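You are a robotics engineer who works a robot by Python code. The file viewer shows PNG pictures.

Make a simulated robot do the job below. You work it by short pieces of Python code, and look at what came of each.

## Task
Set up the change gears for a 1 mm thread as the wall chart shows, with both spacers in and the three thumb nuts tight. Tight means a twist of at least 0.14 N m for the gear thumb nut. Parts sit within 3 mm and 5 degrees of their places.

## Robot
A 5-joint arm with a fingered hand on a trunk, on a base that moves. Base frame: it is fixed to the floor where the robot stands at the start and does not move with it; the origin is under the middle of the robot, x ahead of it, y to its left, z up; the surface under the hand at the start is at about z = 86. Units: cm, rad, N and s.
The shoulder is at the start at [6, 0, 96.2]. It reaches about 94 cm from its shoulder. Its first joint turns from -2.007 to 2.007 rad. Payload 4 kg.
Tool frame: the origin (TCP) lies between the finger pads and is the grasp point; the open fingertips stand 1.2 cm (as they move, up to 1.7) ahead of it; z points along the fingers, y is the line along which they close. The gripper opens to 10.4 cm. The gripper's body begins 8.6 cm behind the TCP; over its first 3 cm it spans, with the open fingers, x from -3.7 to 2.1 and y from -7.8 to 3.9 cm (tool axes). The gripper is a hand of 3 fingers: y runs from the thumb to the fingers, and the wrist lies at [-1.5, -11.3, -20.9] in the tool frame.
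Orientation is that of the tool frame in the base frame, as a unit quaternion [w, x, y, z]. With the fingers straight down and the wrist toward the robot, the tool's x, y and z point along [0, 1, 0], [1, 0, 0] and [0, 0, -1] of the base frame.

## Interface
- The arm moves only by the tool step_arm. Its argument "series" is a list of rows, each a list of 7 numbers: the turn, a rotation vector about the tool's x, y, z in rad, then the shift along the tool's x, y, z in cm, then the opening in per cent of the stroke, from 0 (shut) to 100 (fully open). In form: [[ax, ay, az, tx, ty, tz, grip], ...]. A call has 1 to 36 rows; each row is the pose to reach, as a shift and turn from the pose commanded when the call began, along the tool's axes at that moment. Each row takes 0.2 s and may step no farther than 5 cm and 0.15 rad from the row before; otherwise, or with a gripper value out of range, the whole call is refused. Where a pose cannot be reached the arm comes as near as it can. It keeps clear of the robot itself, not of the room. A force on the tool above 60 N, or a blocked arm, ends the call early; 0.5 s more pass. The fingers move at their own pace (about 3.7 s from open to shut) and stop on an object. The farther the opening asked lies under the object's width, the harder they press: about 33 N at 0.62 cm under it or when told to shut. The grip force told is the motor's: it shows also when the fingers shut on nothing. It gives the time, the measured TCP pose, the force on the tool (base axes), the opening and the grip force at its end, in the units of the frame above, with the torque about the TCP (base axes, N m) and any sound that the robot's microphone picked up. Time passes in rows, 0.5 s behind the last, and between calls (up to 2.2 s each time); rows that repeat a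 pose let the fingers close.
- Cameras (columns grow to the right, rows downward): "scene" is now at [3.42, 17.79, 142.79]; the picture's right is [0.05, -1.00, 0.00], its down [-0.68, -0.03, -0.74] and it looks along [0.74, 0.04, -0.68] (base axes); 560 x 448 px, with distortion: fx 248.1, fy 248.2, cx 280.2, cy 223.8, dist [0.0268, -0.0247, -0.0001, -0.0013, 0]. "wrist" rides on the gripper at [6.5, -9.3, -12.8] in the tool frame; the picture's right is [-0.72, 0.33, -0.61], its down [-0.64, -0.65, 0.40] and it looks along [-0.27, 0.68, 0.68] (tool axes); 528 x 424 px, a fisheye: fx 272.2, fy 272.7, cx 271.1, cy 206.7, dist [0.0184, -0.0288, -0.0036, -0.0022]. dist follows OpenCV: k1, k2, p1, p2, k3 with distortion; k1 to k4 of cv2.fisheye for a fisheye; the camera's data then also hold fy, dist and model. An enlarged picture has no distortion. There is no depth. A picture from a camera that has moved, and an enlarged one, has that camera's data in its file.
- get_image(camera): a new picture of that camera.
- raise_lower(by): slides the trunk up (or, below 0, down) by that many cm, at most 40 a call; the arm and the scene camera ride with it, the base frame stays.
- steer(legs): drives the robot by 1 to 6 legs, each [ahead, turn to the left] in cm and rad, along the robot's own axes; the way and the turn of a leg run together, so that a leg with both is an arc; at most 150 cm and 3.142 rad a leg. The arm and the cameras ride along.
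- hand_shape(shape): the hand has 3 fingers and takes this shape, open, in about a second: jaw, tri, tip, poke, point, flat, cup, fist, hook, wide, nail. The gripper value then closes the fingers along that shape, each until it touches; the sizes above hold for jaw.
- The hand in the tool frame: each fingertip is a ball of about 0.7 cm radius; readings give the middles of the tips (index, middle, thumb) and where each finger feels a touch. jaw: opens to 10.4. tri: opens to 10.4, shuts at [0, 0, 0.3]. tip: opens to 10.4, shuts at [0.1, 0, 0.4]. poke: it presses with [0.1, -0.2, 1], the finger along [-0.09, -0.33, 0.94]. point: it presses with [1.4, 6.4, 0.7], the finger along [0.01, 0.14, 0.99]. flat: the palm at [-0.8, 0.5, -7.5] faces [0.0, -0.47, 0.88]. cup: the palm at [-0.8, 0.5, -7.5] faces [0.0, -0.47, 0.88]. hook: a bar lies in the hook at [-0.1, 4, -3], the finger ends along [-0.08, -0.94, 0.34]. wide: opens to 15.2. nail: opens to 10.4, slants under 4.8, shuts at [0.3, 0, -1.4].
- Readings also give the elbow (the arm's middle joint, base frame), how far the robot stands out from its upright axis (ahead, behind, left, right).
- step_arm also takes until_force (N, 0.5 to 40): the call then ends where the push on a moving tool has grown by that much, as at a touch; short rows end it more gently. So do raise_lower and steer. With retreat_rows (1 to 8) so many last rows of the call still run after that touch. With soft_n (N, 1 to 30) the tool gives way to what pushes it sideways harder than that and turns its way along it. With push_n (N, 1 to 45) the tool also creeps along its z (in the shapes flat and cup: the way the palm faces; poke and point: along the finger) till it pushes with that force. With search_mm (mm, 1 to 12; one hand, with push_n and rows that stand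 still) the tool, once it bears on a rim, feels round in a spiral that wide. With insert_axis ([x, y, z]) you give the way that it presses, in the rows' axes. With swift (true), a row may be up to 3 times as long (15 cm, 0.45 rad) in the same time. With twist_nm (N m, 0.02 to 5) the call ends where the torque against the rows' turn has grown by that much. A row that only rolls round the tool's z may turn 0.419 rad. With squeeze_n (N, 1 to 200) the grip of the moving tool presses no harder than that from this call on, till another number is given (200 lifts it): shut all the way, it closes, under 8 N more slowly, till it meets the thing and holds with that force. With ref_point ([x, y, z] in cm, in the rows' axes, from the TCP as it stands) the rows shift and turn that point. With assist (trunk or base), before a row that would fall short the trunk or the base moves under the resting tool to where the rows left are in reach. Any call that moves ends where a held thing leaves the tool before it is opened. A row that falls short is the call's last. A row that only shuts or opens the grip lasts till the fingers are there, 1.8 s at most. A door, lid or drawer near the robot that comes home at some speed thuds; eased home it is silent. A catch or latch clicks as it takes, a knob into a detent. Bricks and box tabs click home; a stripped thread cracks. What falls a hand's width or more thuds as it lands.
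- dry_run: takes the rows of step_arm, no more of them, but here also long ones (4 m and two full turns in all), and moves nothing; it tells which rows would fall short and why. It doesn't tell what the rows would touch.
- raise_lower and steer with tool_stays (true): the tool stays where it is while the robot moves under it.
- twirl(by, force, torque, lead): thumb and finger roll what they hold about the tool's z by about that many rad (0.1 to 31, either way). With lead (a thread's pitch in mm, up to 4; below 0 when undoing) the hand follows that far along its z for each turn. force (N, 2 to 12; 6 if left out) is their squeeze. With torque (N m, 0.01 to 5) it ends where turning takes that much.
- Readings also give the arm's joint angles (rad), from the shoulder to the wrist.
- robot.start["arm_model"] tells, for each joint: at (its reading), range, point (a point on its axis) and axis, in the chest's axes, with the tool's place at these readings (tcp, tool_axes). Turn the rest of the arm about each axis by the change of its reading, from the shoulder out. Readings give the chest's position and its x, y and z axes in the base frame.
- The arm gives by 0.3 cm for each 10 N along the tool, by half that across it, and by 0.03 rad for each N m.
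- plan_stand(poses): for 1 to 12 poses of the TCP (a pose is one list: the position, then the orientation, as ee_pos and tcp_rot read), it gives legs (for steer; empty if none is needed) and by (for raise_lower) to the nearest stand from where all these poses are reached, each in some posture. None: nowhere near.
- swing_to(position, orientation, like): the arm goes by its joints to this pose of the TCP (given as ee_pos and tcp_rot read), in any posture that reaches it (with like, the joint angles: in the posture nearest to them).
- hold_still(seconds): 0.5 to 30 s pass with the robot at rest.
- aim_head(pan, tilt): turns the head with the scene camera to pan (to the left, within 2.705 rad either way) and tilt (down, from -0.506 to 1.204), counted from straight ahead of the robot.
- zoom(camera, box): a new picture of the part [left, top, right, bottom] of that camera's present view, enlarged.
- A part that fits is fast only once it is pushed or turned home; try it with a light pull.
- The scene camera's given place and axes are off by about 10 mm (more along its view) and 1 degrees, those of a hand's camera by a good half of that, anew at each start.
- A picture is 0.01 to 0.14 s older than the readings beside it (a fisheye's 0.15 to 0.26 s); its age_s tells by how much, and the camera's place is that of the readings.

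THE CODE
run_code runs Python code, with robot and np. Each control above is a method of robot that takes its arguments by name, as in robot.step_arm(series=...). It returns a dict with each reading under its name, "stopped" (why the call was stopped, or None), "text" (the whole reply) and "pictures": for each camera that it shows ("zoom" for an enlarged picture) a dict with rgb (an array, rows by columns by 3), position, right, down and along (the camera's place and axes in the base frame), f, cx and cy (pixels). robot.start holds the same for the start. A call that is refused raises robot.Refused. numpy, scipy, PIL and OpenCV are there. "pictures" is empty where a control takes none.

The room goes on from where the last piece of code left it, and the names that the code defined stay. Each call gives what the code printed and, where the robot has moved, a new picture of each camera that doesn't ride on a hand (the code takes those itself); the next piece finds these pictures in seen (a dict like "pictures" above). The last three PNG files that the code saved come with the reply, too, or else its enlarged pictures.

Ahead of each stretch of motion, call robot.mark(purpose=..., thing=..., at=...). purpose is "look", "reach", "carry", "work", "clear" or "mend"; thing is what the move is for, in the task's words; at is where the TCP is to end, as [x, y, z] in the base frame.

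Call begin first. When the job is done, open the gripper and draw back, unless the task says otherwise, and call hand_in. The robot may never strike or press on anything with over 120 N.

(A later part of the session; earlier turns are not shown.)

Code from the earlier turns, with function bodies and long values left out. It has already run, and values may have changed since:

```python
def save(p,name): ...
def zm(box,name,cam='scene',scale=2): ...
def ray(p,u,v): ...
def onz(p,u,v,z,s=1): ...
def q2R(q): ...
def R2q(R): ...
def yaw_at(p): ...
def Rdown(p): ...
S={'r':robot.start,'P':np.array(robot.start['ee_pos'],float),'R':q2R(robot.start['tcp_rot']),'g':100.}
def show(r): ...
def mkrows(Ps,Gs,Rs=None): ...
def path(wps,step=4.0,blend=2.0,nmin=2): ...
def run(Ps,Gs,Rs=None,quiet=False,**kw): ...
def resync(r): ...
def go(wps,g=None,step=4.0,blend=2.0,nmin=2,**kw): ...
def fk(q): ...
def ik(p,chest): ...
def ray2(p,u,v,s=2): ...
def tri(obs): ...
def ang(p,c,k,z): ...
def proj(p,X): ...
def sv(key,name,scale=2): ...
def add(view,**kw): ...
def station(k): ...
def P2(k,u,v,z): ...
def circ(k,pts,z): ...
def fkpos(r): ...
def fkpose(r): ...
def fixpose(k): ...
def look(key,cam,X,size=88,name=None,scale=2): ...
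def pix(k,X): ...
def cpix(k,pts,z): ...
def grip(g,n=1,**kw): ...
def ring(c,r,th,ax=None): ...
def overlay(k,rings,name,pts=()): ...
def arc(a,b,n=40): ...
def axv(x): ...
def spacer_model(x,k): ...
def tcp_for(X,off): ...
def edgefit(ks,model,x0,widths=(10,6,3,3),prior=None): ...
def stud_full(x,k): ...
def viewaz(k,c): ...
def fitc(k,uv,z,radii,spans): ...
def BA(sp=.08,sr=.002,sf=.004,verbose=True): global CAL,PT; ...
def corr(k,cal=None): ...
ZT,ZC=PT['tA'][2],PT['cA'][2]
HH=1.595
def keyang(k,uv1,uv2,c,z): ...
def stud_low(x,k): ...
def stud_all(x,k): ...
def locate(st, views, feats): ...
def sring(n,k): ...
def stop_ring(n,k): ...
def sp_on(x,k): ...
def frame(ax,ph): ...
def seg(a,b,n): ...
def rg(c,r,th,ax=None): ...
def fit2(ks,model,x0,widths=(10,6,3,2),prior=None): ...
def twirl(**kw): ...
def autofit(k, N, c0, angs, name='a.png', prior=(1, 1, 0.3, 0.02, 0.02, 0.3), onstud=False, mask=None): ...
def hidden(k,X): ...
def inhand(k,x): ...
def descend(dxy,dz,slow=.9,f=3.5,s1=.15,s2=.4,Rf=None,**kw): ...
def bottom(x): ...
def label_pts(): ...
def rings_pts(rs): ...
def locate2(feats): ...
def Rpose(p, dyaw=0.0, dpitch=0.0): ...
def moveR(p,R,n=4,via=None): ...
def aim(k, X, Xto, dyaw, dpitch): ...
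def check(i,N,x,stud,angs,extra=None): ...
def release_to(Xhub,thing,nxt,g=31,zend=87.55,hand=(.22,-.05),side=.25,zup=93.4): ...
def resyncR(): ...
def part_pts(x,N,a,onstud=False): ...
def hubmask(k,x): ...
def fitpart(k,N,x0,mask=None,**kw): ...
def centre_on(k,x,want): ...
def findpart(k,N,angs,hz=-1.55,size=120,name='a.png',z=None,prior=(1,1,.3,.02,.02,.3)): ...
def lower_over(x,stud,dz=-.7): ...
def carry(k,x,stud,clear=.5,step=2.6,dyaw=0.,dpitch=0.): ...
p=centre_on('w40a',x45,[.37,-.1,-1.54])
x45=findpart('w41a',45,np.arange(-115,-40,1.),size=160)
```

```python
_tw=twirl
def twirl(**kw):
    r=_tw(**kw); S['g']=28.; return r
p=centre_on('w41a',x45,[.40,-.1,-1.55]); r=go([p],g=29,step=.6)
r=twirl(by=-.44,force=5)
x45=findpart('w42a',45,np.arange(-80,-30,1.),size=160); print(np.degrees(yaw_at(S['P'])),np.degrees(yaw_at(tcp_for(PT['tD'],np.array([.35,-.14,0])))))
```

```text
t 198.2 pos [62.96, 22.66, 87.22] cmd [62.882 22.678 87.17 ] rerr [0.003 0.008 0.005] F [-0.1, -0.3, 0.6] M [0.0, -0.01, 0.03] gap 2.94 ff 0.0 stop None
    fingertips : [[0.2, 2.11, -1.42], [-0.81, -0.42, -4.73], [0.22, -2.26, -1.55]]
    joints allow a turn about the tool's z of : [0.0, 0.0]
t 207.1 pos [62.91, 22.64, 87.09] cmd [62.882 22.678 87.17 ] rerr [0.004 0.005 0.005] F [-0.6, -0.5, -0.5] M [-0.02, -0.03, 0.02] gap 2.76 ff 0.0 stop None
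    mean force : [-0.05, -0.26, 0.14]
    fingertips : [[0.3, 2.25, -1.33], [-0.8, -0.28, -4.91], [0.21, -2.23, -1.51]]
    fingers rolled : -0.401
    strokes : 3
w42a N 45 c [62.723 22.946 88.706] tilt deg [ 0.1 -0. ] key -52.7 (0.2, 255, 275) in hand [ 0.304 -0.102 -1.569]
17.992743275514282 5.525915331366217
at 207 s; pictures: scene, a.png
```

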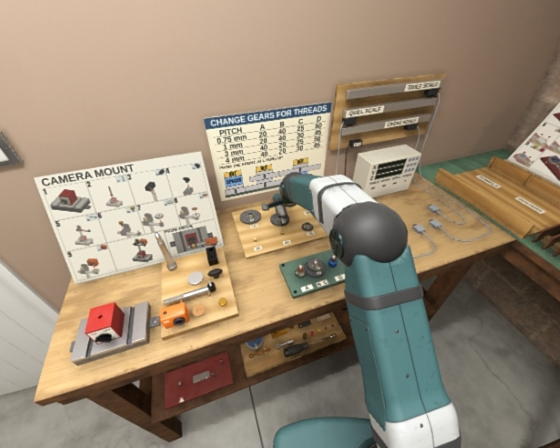

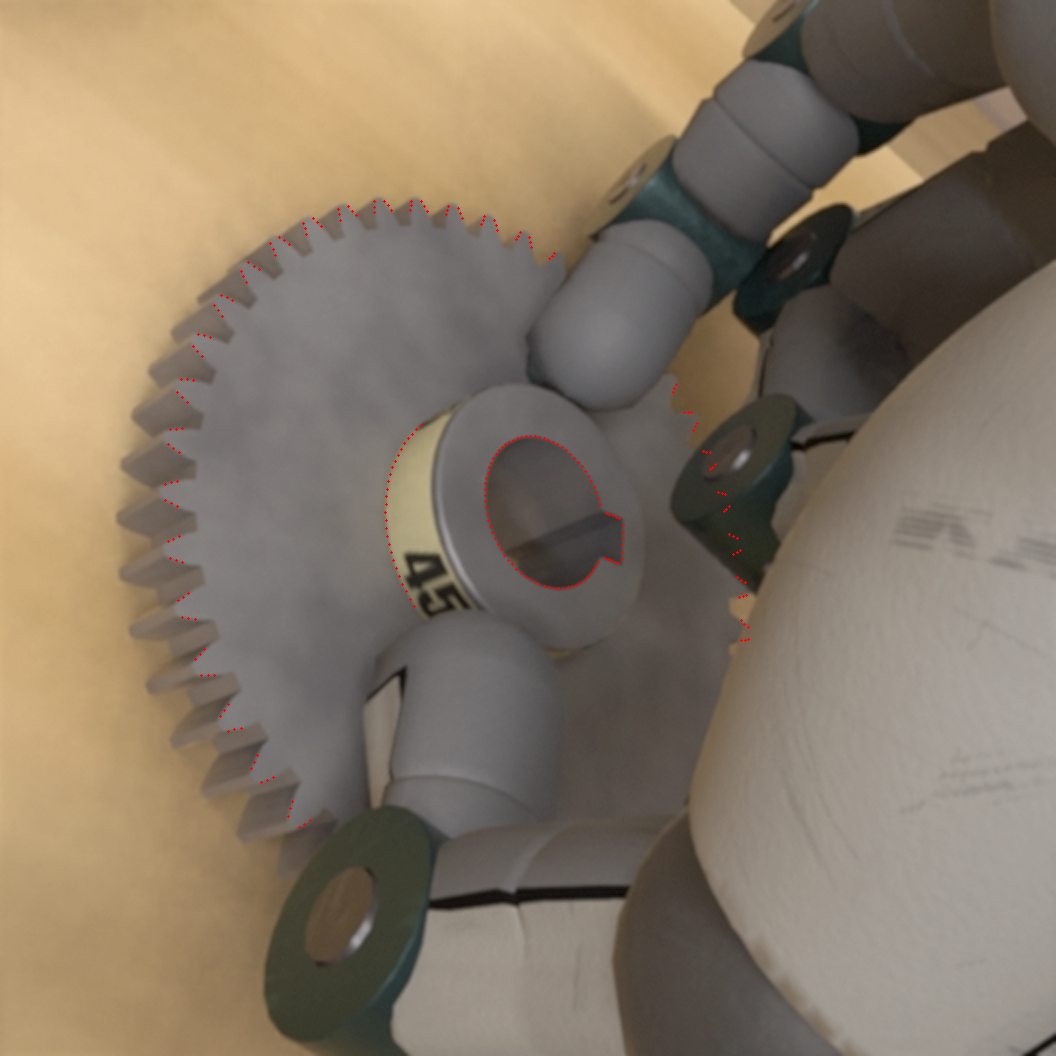

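```python
r=twirl(by=-.1,force=5)
x45=findpart('w43a',45,np.arange(-62,-35,1.),size=160)
```

```text
t 212.1 pos [62.91, 22.65, 87.08] cmd [62.882 22.678 87.17 ] rerr [0.004 0.005 0.005] F [-0.9, 0.2, -0.1] M [-0.02, 0.02, -0.02] gap 2.87 ff 0.1 stop None
    mean force : [-0.32, -0.08, 0.2]
    fingertips : [[0.23, 2.18, -1.45], [-0.8, -0.28, -4.91], [0.21, -2.23, -1.51]]
    fingers rolled : -0.07
    strokes : 1
w43a N 45 c [62.72  22.861 88.72 ] tilt deg [ 0. -0.] key -49.3 (0.19, 243, 271) in hand [ 0.224 -0.131 -1.583]
at 212 s; pictures: scene, a.png
```

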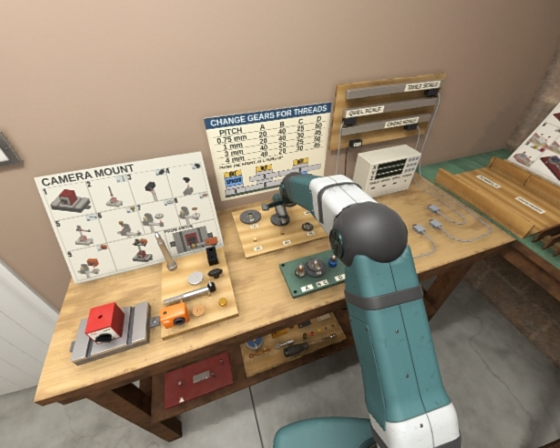

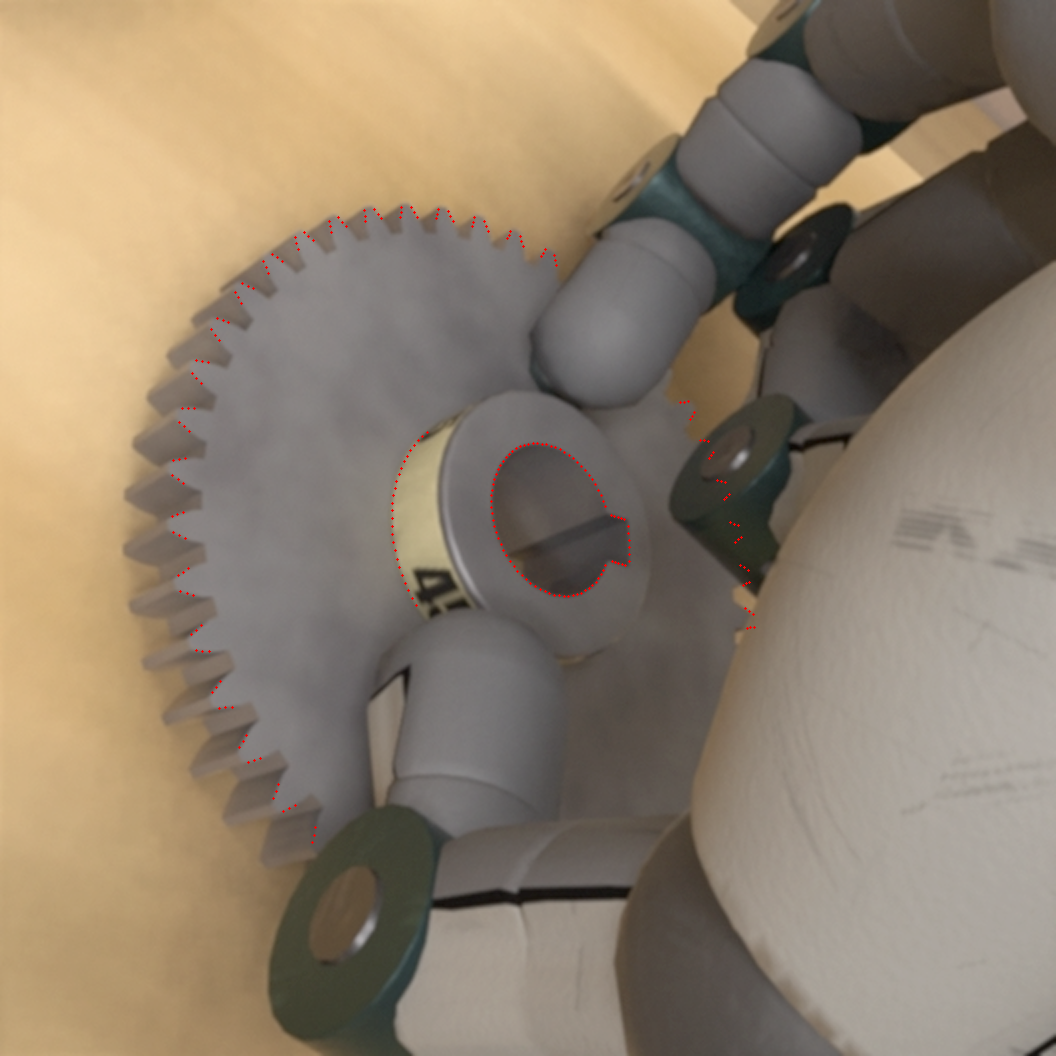

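```python
robot.mark(purpose='carry',thing='gear D, 45 teeth, onto stud D',at=[42.75,5.9,89.8])
p=centre_on('w43a',x45,[.31,-.12,-1.583]); q=p-[0,0,.16]
r=run([p,q,q,q,q],[28,28,0,0,0],squeeze_n=10)
r=go([S['P']+[0,0,.8]],step=.4)
x45=findpart('w44a',45,np.arange(-60,-40,1.),size=160,prior=(1,1,.3,.1,.1,.3),name='b.png')
if r['stopped'] is None and r['finger_gap']>1.85 and inhand('w44a',x45)[2]<-1.5:
    r=carry('w44a',x45,'D',clear=.6,step=2.3)
    x45=check(45,45,x45,'D',np.arange(-72,-52,1.))
```

```text
t 214.1 pos [62.88, 22.5, 87.03] cmd [62.898 22.592 87.011] rerr [0.004 0.005 0.003] F [-0.5, -1.8, 2.0] M [0.01, 0.01, -0.01] gap 2.0 ff 10.0 stop None
    mean force : [-0.35, -0.55, 1.54]
    fingertips : [[0.28, 1.65, -1.45], [-0.82, -0.42, -5.6], [0.17, -1.84, -1.53]]
    touch : [[0.09, 1.21, -1.1], None, [0.04, -1.24, -1.19]]
    joints allow a turn about the tool's z of : [0.0, 0.0]
t 215.4 pos [63.03, 22.5, 87.82] cmd [62.898 22.592 87.811] rerr [0.004 0.005 0.003] F [-0.1, -0.1, -2.0] M [0.01, 0.02, -0.01] gap 1.89 ff 10.6 stop None
    fingertips : [[0.22, 1.57, -1.28], [-0.8, -0.33, -5.79], [0.28, -1.88, -1.54]]
    touch : [[0.09, 1.21, -1.05], None, [0.19, -1.27, -1.24]]
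    joints allow a turn about the tool's z of : [0.0, 0.0]
w44a N 45 c [62.702 22.803 89.397] tilt deg [-0.9  0.5] key -50.4 (0.2, 233, 250) in hand [ 0.31  -0.194 -1.557]
t 219.6 pos [42.75, 5.98, 92.95] cmd [42.791  5.958 92.976] rerr [0.001 0.004 0.005] F [-0.1, 0.7, -1.4] M [0.0, 0.0, -0.01] gap 1.88 ff 9.9 stop None
    fingertips : [[0.16, 1.74, -1.36], [-0.8, -0.33, -5.79], [0.25, -1.93, -1.5]]
    touch : [[0.06, 1.2, -1.05], None, [0.08, -1.28, -1.23]]
    joints allow a turn about the tool's z of : [0.0, 0.0]
station w45 [ 0.086 -0.05   0.002 -0.    -0.    -0.   ] (0.19, 91, 120)
w45a N 45 c [42.611  6.206 94.565] tilt deg [-0.5  1. ] key -60.8 (0.19, 245, 258) in hand [ 0.275 -0.187 -1.549]
bottom rel [ 0.031 -0.045  0.631] over collar 4.833339993970085
at 220 s; pictures: scene, b.png, a.png
```

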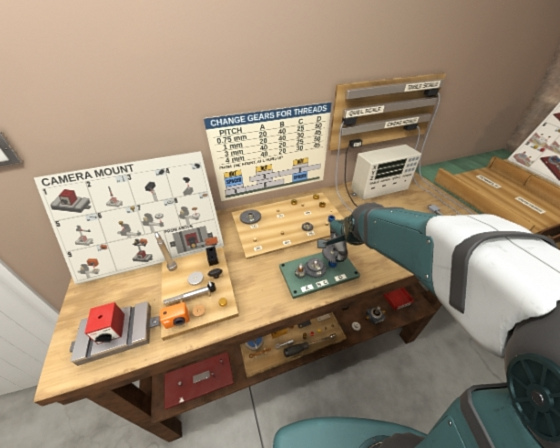

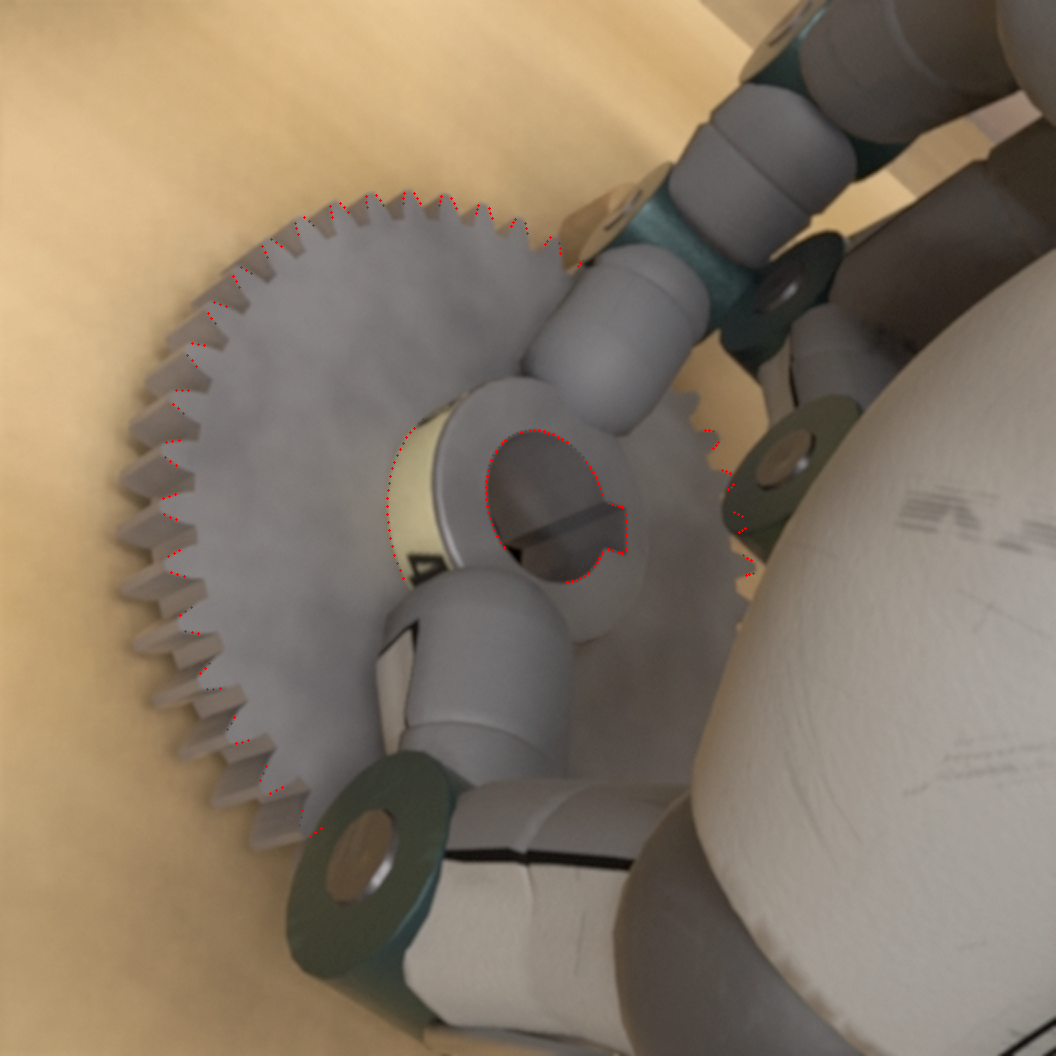

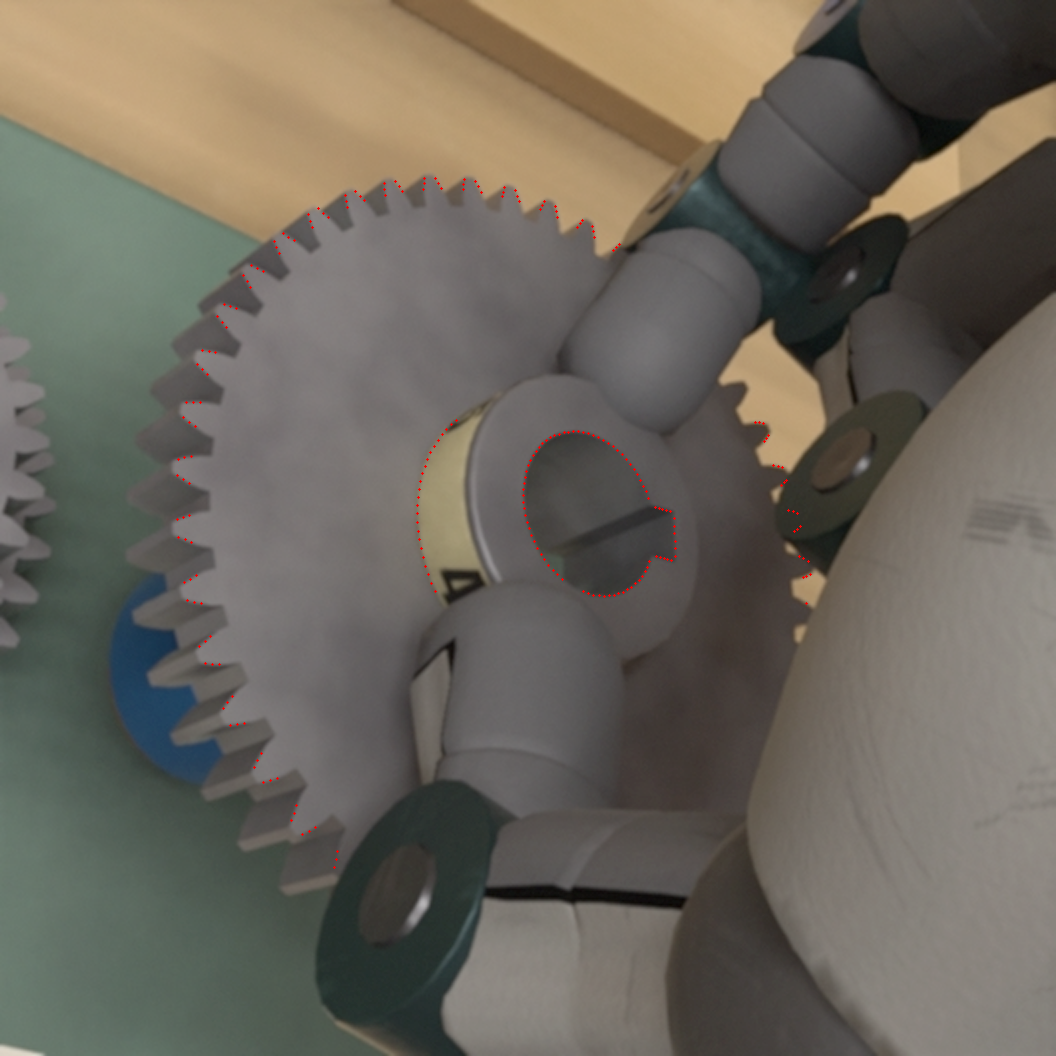

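```python
look('w45b','wrist',PT['tB']-[0,0,1.8],150)
xC=fitpart('w45b',30,[*PT['tB'][:2],ZC+2*HH,0,0,np.radians(-62.8)],onstud=True,widths=(4,3,2,2),prior=(.05,.05,.1,.02,.02,.3))
PHI=np.degrees(np.arctan2(*(PT['tD']-PT['tB'])[1::-1])); want=PHI+8-(np.degrees(xC[5])-PHI)*2/3; print(PHI,want)
p,R=aim('w45a',bottom(x45),[*PT['tD'][:2],ZT-.75],want-np.degrees(x45[5]),.4); r=moveR(p,R,5)
x45=check(46,45,x45,'D',np.arange(-66,-58,1.))
```

```text
w45b N 30 c [40.404 11.403 91.336] tilt deg [ 0. -0.] key -63.0 (0.19, 203, 220) in hand [ 5.64  -1.892  1.707]
-67.12233330663065 -61.87017126831402
t 220.9 pos [42.7, 5.97, 91.69] cmd [42.756  5.999 91.591] rerr [0.01  0.017 0.019] F [0.4, 0.3, -3.1] M [0.04, 0.0, 0.03] gap 1.88 ff 9.8 stop None
    fingertips : [[0.16, 1.74, -1.36], [-0.8, -0.33, -5.79], [0.25, -1.93, -1.5]]
    touch : [[0.11, 1.23, -1.15], None, [0.11, -1.31, -1.2]]
    joints allow a turn about the tool's z of : [0.0, 0.0]
station w46 [ 0.028 -0.05   0.068 -0.    -0.     0.   ] (0.17, 84, 120)
w46a N 45 c [42.519  6.257 93.162] tilt deg [0.2 0.4] key -61.6 (0.2, 238, 252) in hand [ 0.276 -0.187 -1.547]
bottom rel [-0.079  0.023 -0.772] over collar 3.43029687294532
at 221 s; pictures: scene, a.png
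```

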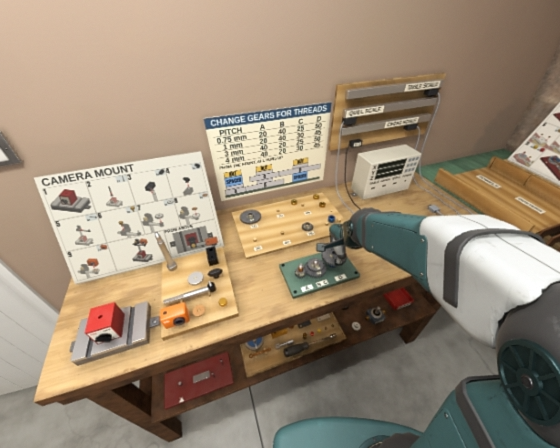

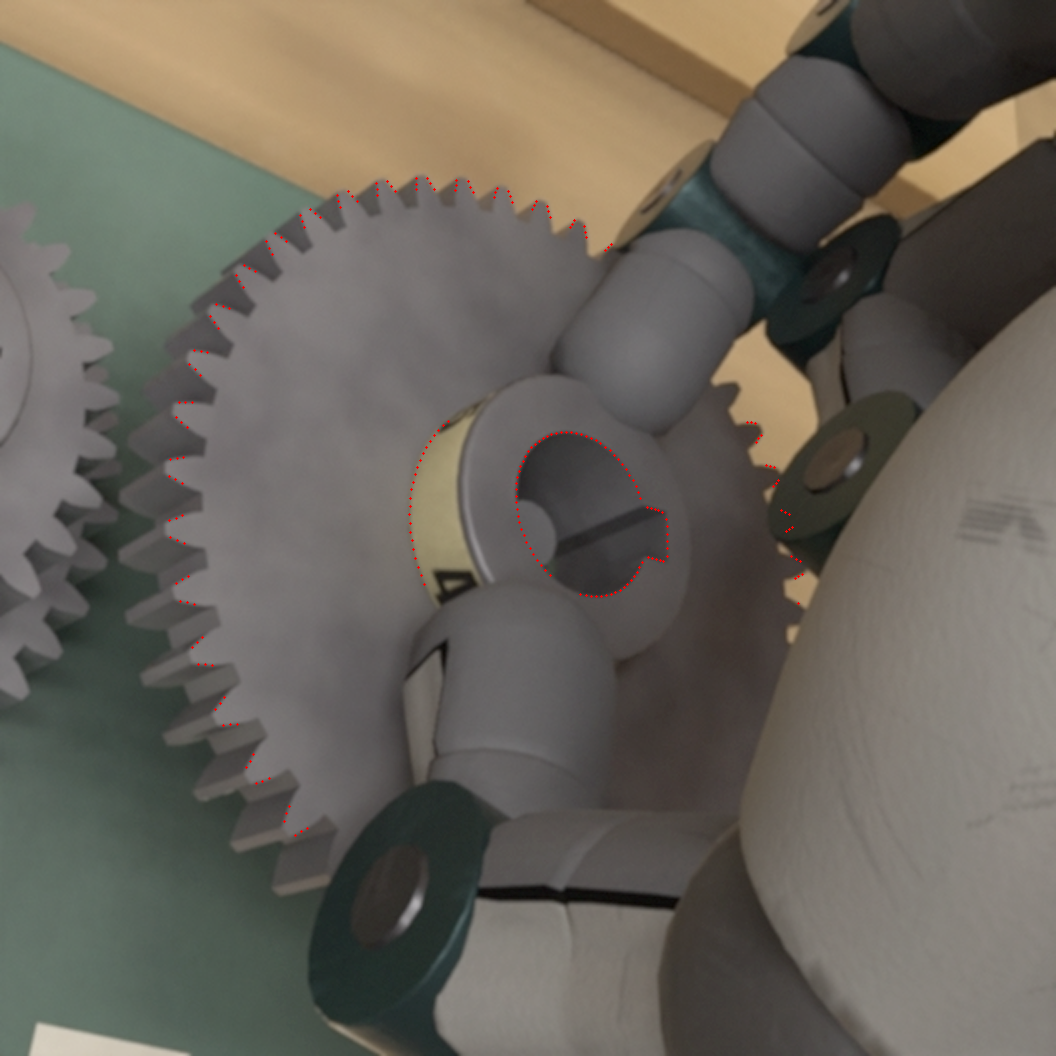

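```python
r=descend([.06,-.035],1.95,slow=1.95,f=3.6,s1=.15)
look('w47a','wrist',S['P']+[-.5,1.2,.8],150); look('w47c','wrist',PT['cB']+[-2,0,0],150); locate2({'w47c':label_pts()})
xD=fitpart('w47a',45,[*PT['tD'][:2],S['P'][2]+1.57,0,0,np.radians(-61.7)],onstud=True,widths=(6,4,3,2,2),prior=(.03,.03,.3,.03,.03,.3),name='a.png'); print('over seat',xD[2]-ZC-2*HH)
```

```text
t 224.3 pos [42.82, 5.97, 89.82] cmd [42.816  5.964 89.76 ] rerr [0.011 0.015 0.019] F [0.9, 0.2, -1.9] M [0.04, 0.02, 0.01] gap 1.88 ff 9.9 stop stopped in row 13: the force on the tool changed by as much as was asked; the commanded pose now lies on the row's line, as far along as the tool got
    fingertips : [[0.16, 1.74, -1.36], [-0.8, -0.33, -5.79], [0.21, -1.74, -1.48]]
    touch : [[0.14, 1.21, -1.0], None, [0.09, -1.32, -1.08]]
    joints allow a turn about the tool's z of : [0.0, 0.0]
    stopped in row 13 : the force on the tool changed by as much as was asked; the commanded pose now lies on the row's line, as far along as the tool got
fk [42.804  6.03  89.78 ] went 1.8304068679214822
station w47 [ 0.023 -0.053 -0.025 -0.    -0.    -0.   ] (0.19, 75, 120)
w47a N 45 c [42.616  6.221 91.348] tilt deg [0.2 0.1] key -61.6 (0.2, 162, 175) in hand [ 0.283 -0.211 -1.586]
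over seat 0.02089214817592966
at 224 s; pictures: scene, a.png
```

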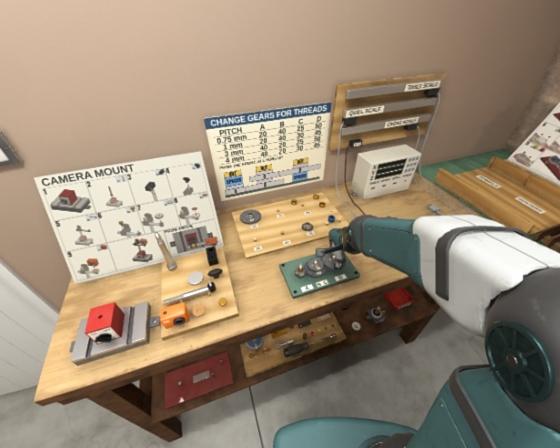

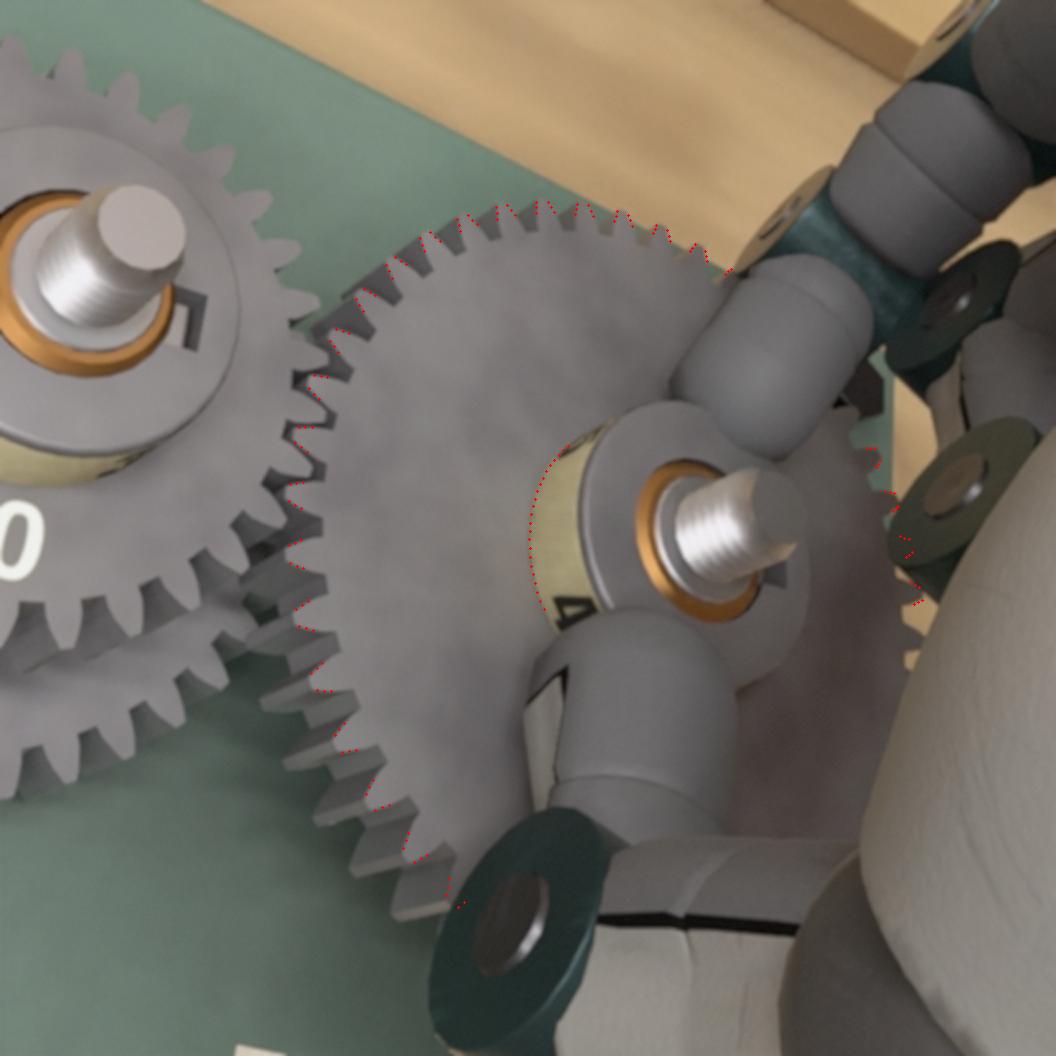

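```python
look('s47a','scene',PT['hs2'],60)
xs=autofit('s47a',0,PT['hs2'],np.arange(-100,-80,1.),name='c.png',prior=(1,1,.01,.005,.005,.3))
assert np.linalg.norm(xs[:2]-PT['hs2'][:2])<.3
r=release_to(PT['hs2'],'gear D on stud D','spacer for stud A',hand=(.36,-.1),side=0.,zup=93.6,zend=87.2)
xs=findpart('w48a',0,np.arange(-105,-75,1.),size=120,z=88.68,prior=(1,1,.3,.005,.005,.3))
look('s48a','scene',(PT['tB'])-[0,0,2],60,'b.png')
```

```text
s47a N 0 c [63.236  4.608 88.651] tilt deg [ 0.2 -0. ] key -90.9 (0.2, 186, 186) in hand [-3.042 20.268  0.838]
t 225.6 pos [42.83, 5.99, 89.83] cmd [42.816  5.964 89.76 ] rerr [0.011 0.015 0.019] F [-0.2, -1.0, 0.2] M [0.0, -0.04, -0.02] gap 2.76 ff 0.0 stop None
    mean force : [-0.32, -0.1, -0.67]
    fingertips : [[0.21, 2.08, -1.28], [-0.82, -0.42, -5.47], [0.19, -2.35, -1.52]]
    touch : [[0.61, 1.66, -0.52], None, None]
    joints allow a turn about the tool's z of : [0.0, 0.0]
t 228.7 pos [63.4, 4.17, 87.09] cmd [63.372  4.257 87.2  ] rerr [-0.     0.003  0.   ] F [0.3, 0.1, 0.4] M [0.0, 0.01, 0.0] gap 3.03 ff 0.1 stop None
    fingertips : [[0.19, 2.29, -1.25], [-0.84, -0.43, -4.75], [0.19, -2.35, -1.52]]
    joints allow a turn about the tool's z of : [0.0, 0.0]
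w48a N 0 c [63.223  4.717 88.719] tilt deg [-0.  -0.1] key -90.7 (0.2, 171, 171) in hand [ 0.423 -0.065 -1.613]
at 229 s; pictures: scene, c.png, a.png, b.png
```

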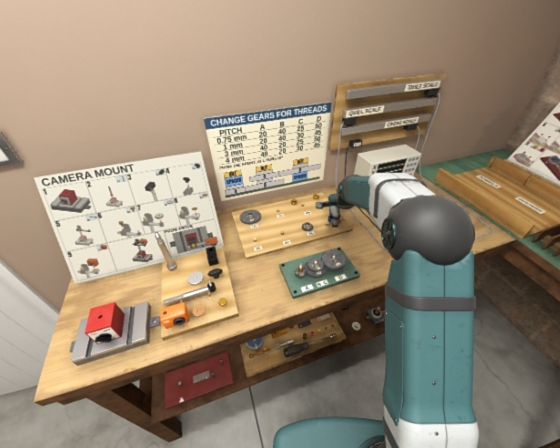

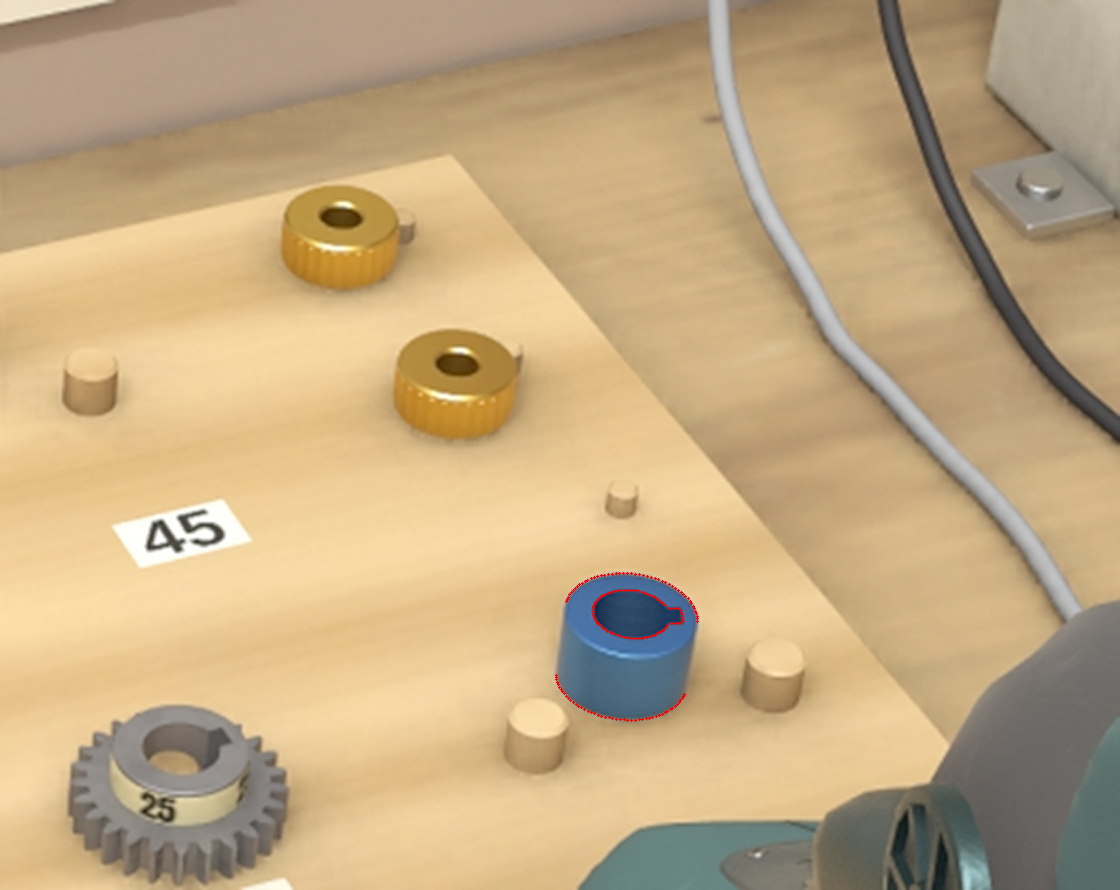

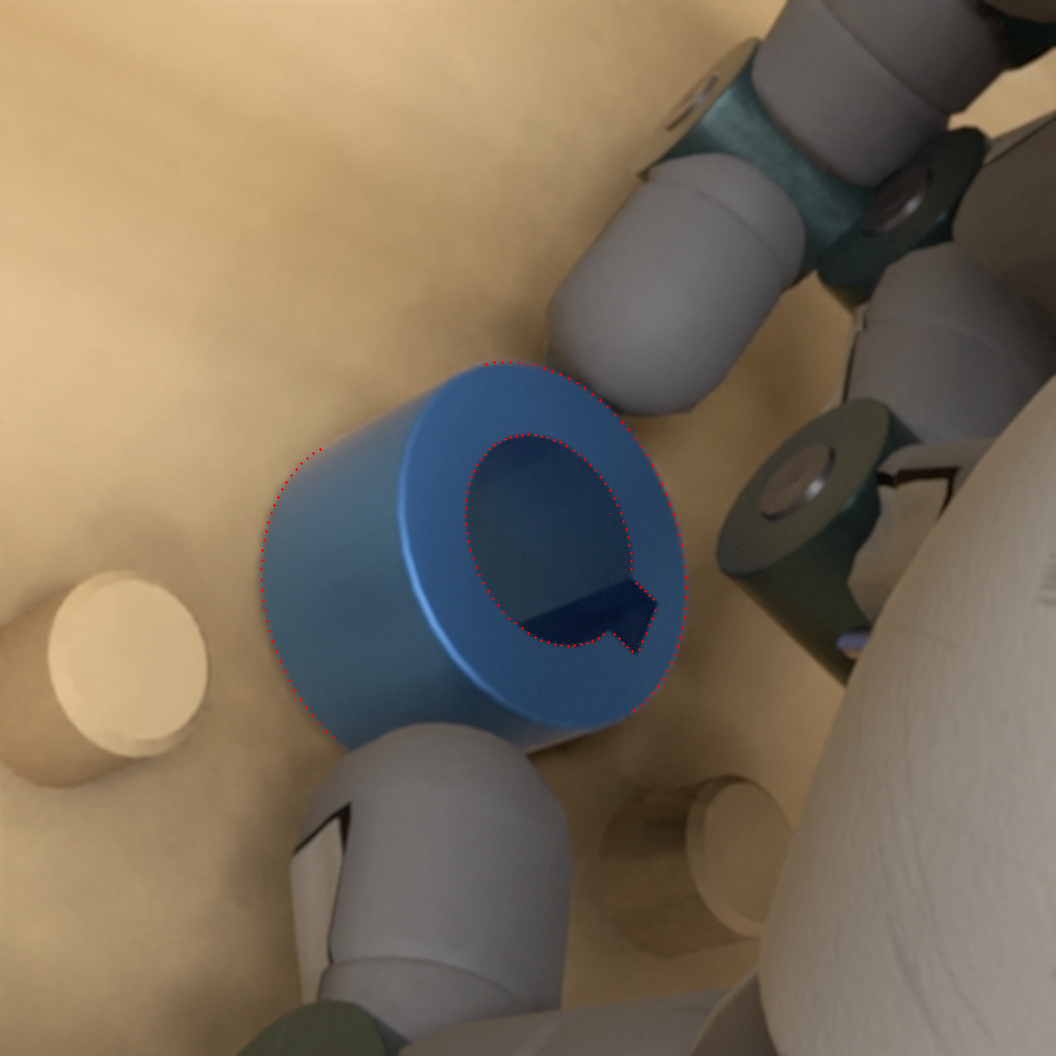

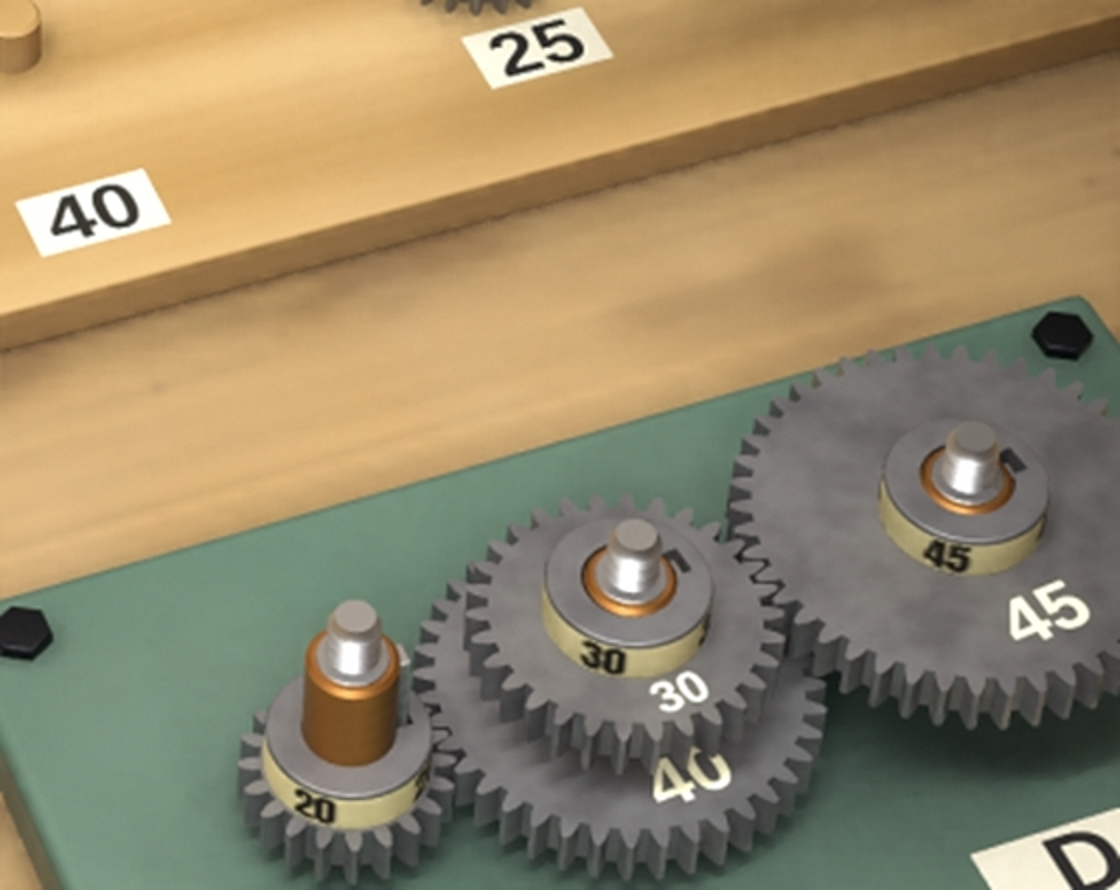

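```python
p=centre_on('w48a',xs,[.38,-.1,-1.88]); r=go([p],step=.4)
robot.mark(purpose='work',thing='spacer, turn its keyway to suit stud A',at=[float(v) for v in p])
r=twirl(by=-.125,force=4)
xs=findpart('w49a',0,np.arange(-100,-65,1.),size=120,hz=-1.88)
```

```text
t 229.3 pos [63.33, 4.22, 86.96] cmd [63.405  4.301 86.933] rerr [-0.003  0.003  0.001] F [-0.7, 0.0, 0.1] M [-0.03, 0.03, 0.01] gap 3.03 ff 0.0 stop None
    fingertips : [[0.19, 2.29, -1.25], [-0.84, -0.43, -4.75], [0.19, -2.35, -1.52]]
    joints allow a turn about the tool's z of : [0.0, 0.0]
t 234.3 pos [63.33, 4.22, 86.94] cmd [63.405  4.301 86.933] rerr [-0.003  0.003  0.001] F [0.5, 0.0, 0.2] M [0.01, 0.02, 0.01] gap 2.76 ff 0.0 stop None
    mean force : [-0.04, 0.1, 0.0]
    fingertips : [[0.34, 2.06, -1.29], [-0.76, -0.34, -4.76], [0.19, -2.22, -1.52]]
    fingers rolled : -0.122
    strokes : 1
w49a N 0 c [63.197  4.753 88.84 ] tilt deg [ 0.  -0.1] key -83.3 (0.19, 169, 169) in hand [ 0.46  -0.148 -1.905]
at 234 s; pictures: scene, a.png
```

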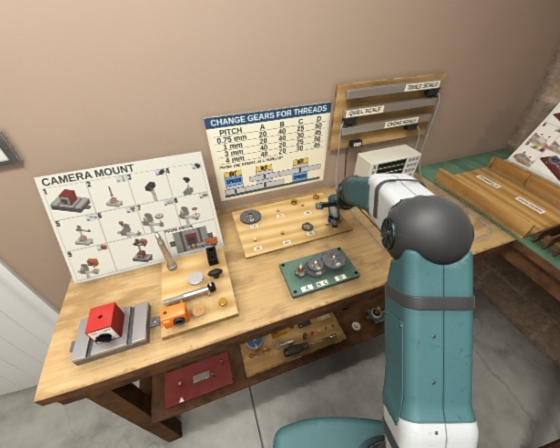

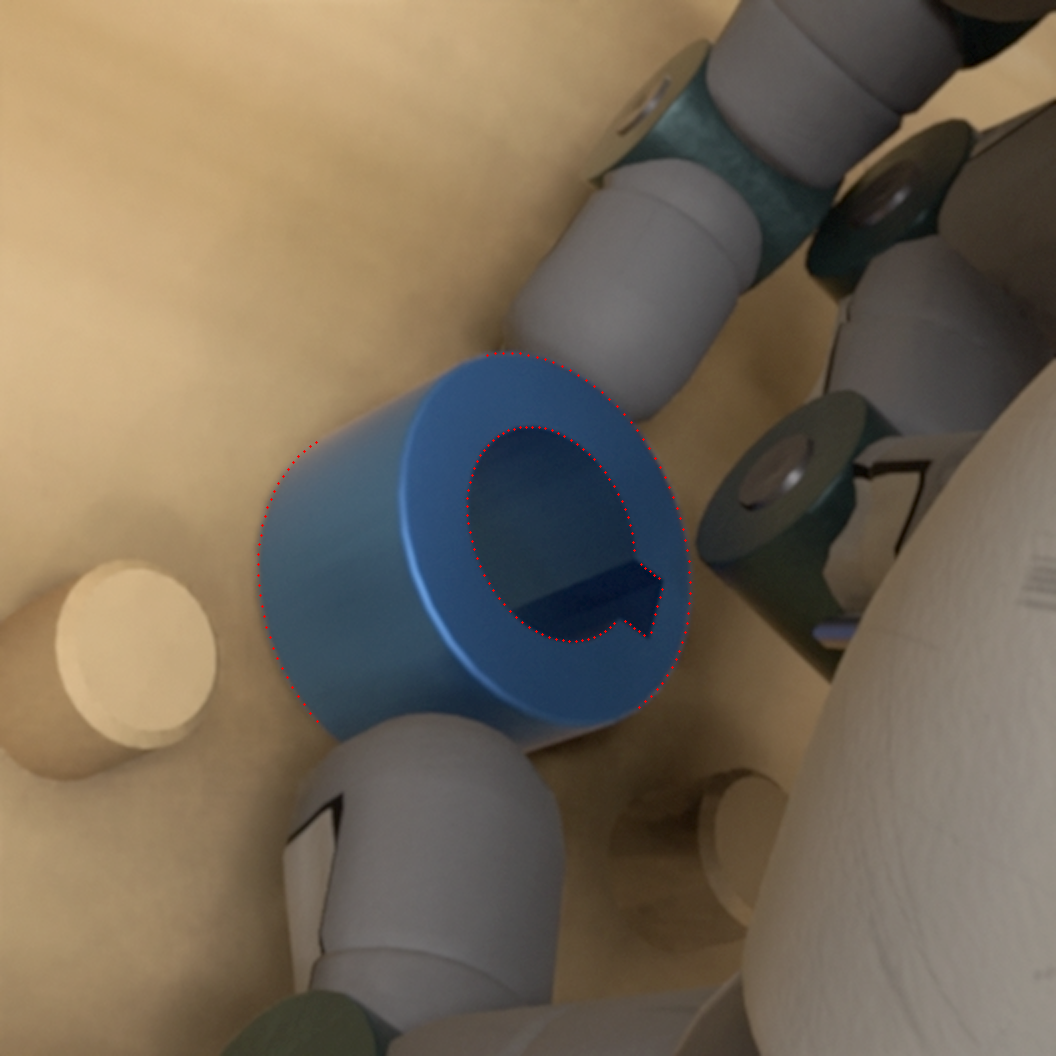

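```python
robot.mark(purpose='carry',thing='spacer onto stud A',at=[38.9,15.2,89.4])
p=centre_on('w49a',xs,[.38,-.148,-1.905])
r=run([p,p,p],[28,0,0],squeeze_n=8)
xs=findpart('w50a',0,np.arange(-95,-70,1.),size=120,hz=-1.9,name=None)
if r['finger_gap']>1.85:
    r=carry('w50a',xs,'A',step=3.4)
    xs=check(51,0,xs,'A',np.arange(-80,-55,1.))
```

```text
t 236.1 pos [63.3, 4.37, 86.88] cmd [63.402  4.381 86.933] rerr [-0.003  0.003  0.003] F [-0.4, 0.2, 0.6] M [0.01, -0.01, 0.01] gap 1.98 ff 8.3 stop None
    mean force : [0.01, -0.06, -0.18]
    fingertips : [[0.3, 1.63, -1.41], [-0.9, -0.38, -5.41], [0.21, -1.71, -1.54]]
    touch : [[0.24, 1.27, -1.13], None, [0.22, -1.25, -1.27]]
    joints allow a turn about the tool's z of : [0.0, 0.0]
w50a N 0 c [63.167  4.849 88.871] tilt deg [ 0.4 -0.3] key -81.7 (0.2, 154, 162) in hand [ 0.421 -0.172 -1.935]
t 239.3 pos [38.97, 15.26, 92.54] cmd [38.997 15.164 92.499] rerr [0.004 0.005 0.008] F [-0.2, 0.2, 0.4] M [-0.02, -0.03, 0.01] gap 1.98 ff 8.1 stop None
    fingertips : [[0.3, 1.63, -1.41], [-0.89, -0.22, -5.78], [0.21, -1.71, -1.54]]
    touch : [[0.21, 1.16, -1.25], None, [0.19, -1.38, -1.25]]
    joints allow a turn about the tool's z of : [0.0, 0.0]
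station w51 [-0.01  -0.029 -0.154 -0.     0.    -0.   ] (0.2, 120, 120)
w51a N 0 c [38.829 15.488 94.339] tilt deg [ 0.7 -0.2] key -65.6 (0.2, 145, 155) in hand [ 0.396 -0.119 -1.89 ]
bottom rel [ 0.123 -0.013  0.405] over collar 4.607286354093702
at 239 s; pictures: scene, a.png
```

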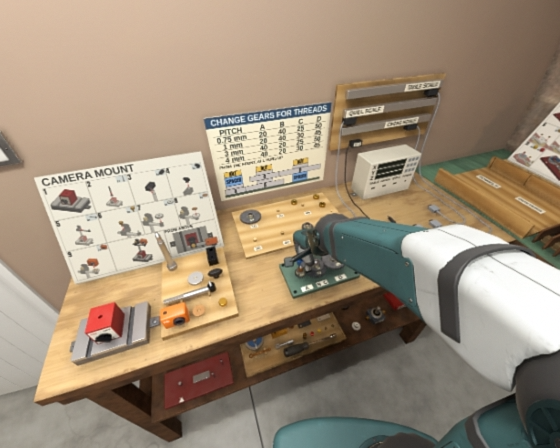

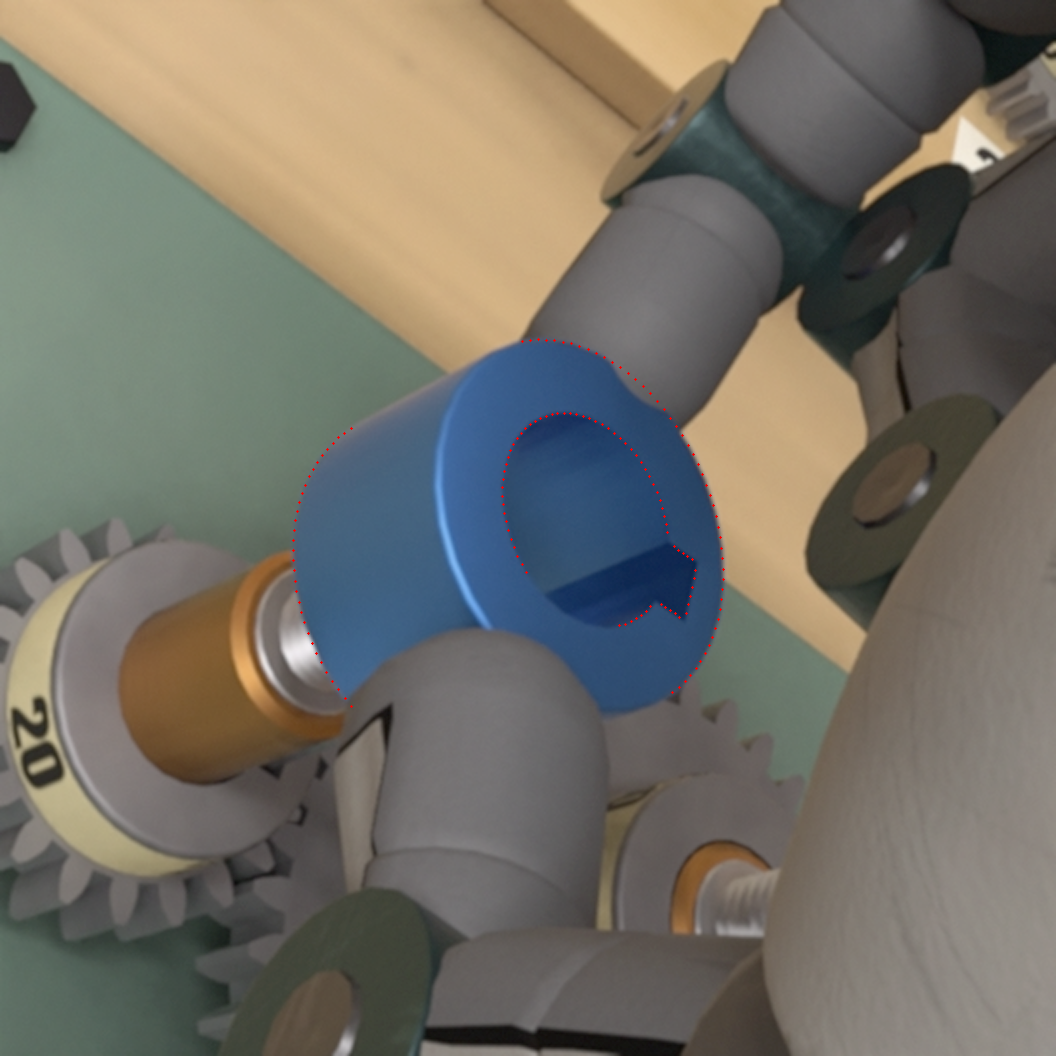

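```python
p,R=aim('w51a',bottom(xs),[*PT['tA'][:2],ZT-.7],-1.,-.4); r=moveR(p,R,4)
xs=check(52,0,xs,'A',np.arange(-75,-58,1.))
d=(PT['tA']-bottom(xs))[:2]
if np.linalg.norm(d)<.2:
    r=descend(d*.8,bottom(xs)[2]-ZC-HH+.1,f=3,s2=.3)
    look('w53a','wrist',S['P']+[0,0,1.3],130,'b.png')
```

```text
t 240.4 pos [39.09, 15.31, 91.4] cmd [38.868 15.177 91.389] rerr [-0.012  0.018  0.024] F [-1.0, 0.1, 0.6] M [-0.04, -0.02, -0.01] gap 1.98 ff 7.5 stop None
    fingertips : [[0.3, 1.63, -1.41], [-0.89, -0.22, -5.78], [0.21, -1.71, -1.54]]
    touch : [[0.21, 1.19, -1.15], None, [0.23, -1.25, -1.32]]
    joints allow a turn about the tool's z of : [0.0, 0.0]
station w52 [ 0.028 -0.074  0.111 -0.    -0.    -0.   ] (0.19, 118, 120)
w52a N 0 c [38.715 15.536 93.477] tilt deg [ 0.5 -0.9] key -66.5 (0.2, 158, 165) in hand [ 0.399 -0.129 -1.902]
bottom rel [ 0.014  0.055 -0.456] over collar 3.7455950979113197
t 243.4 pos [38.83, 15.23, 89.41] cmd [38.857 15.133 89.361] rerr [-0.011  0.015  0.024] F [0.9, -0.5, 1.0] M [0.0, 0.01, 0.0] gap 1.98 ff 7.5 stop stopped in row 12: the force on the tool changed by as much as was asked; the commanded pose now lies on the row's line, as far along as the tool got
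    fingertips : [[0.3, 1.63, -1.41], [-0.89, -0.22, -5.78], [0.27, -1.73, -1.46]]
    touch : [[0.19, 1.22, -1.23], None, [0.32, -1.29, -1.32]]
    joints allow a turn about the tool's z of : [0.0, 0.0]
    stopped in row 12 : the force on the tool changed by as much as was asked; the commanded pose now lies on the row's line, as far along as the tool got
fk [38.914 15.199 89.391] went 2.028836115803955
at 243 s; pictures: scene, a.png, b.png
```

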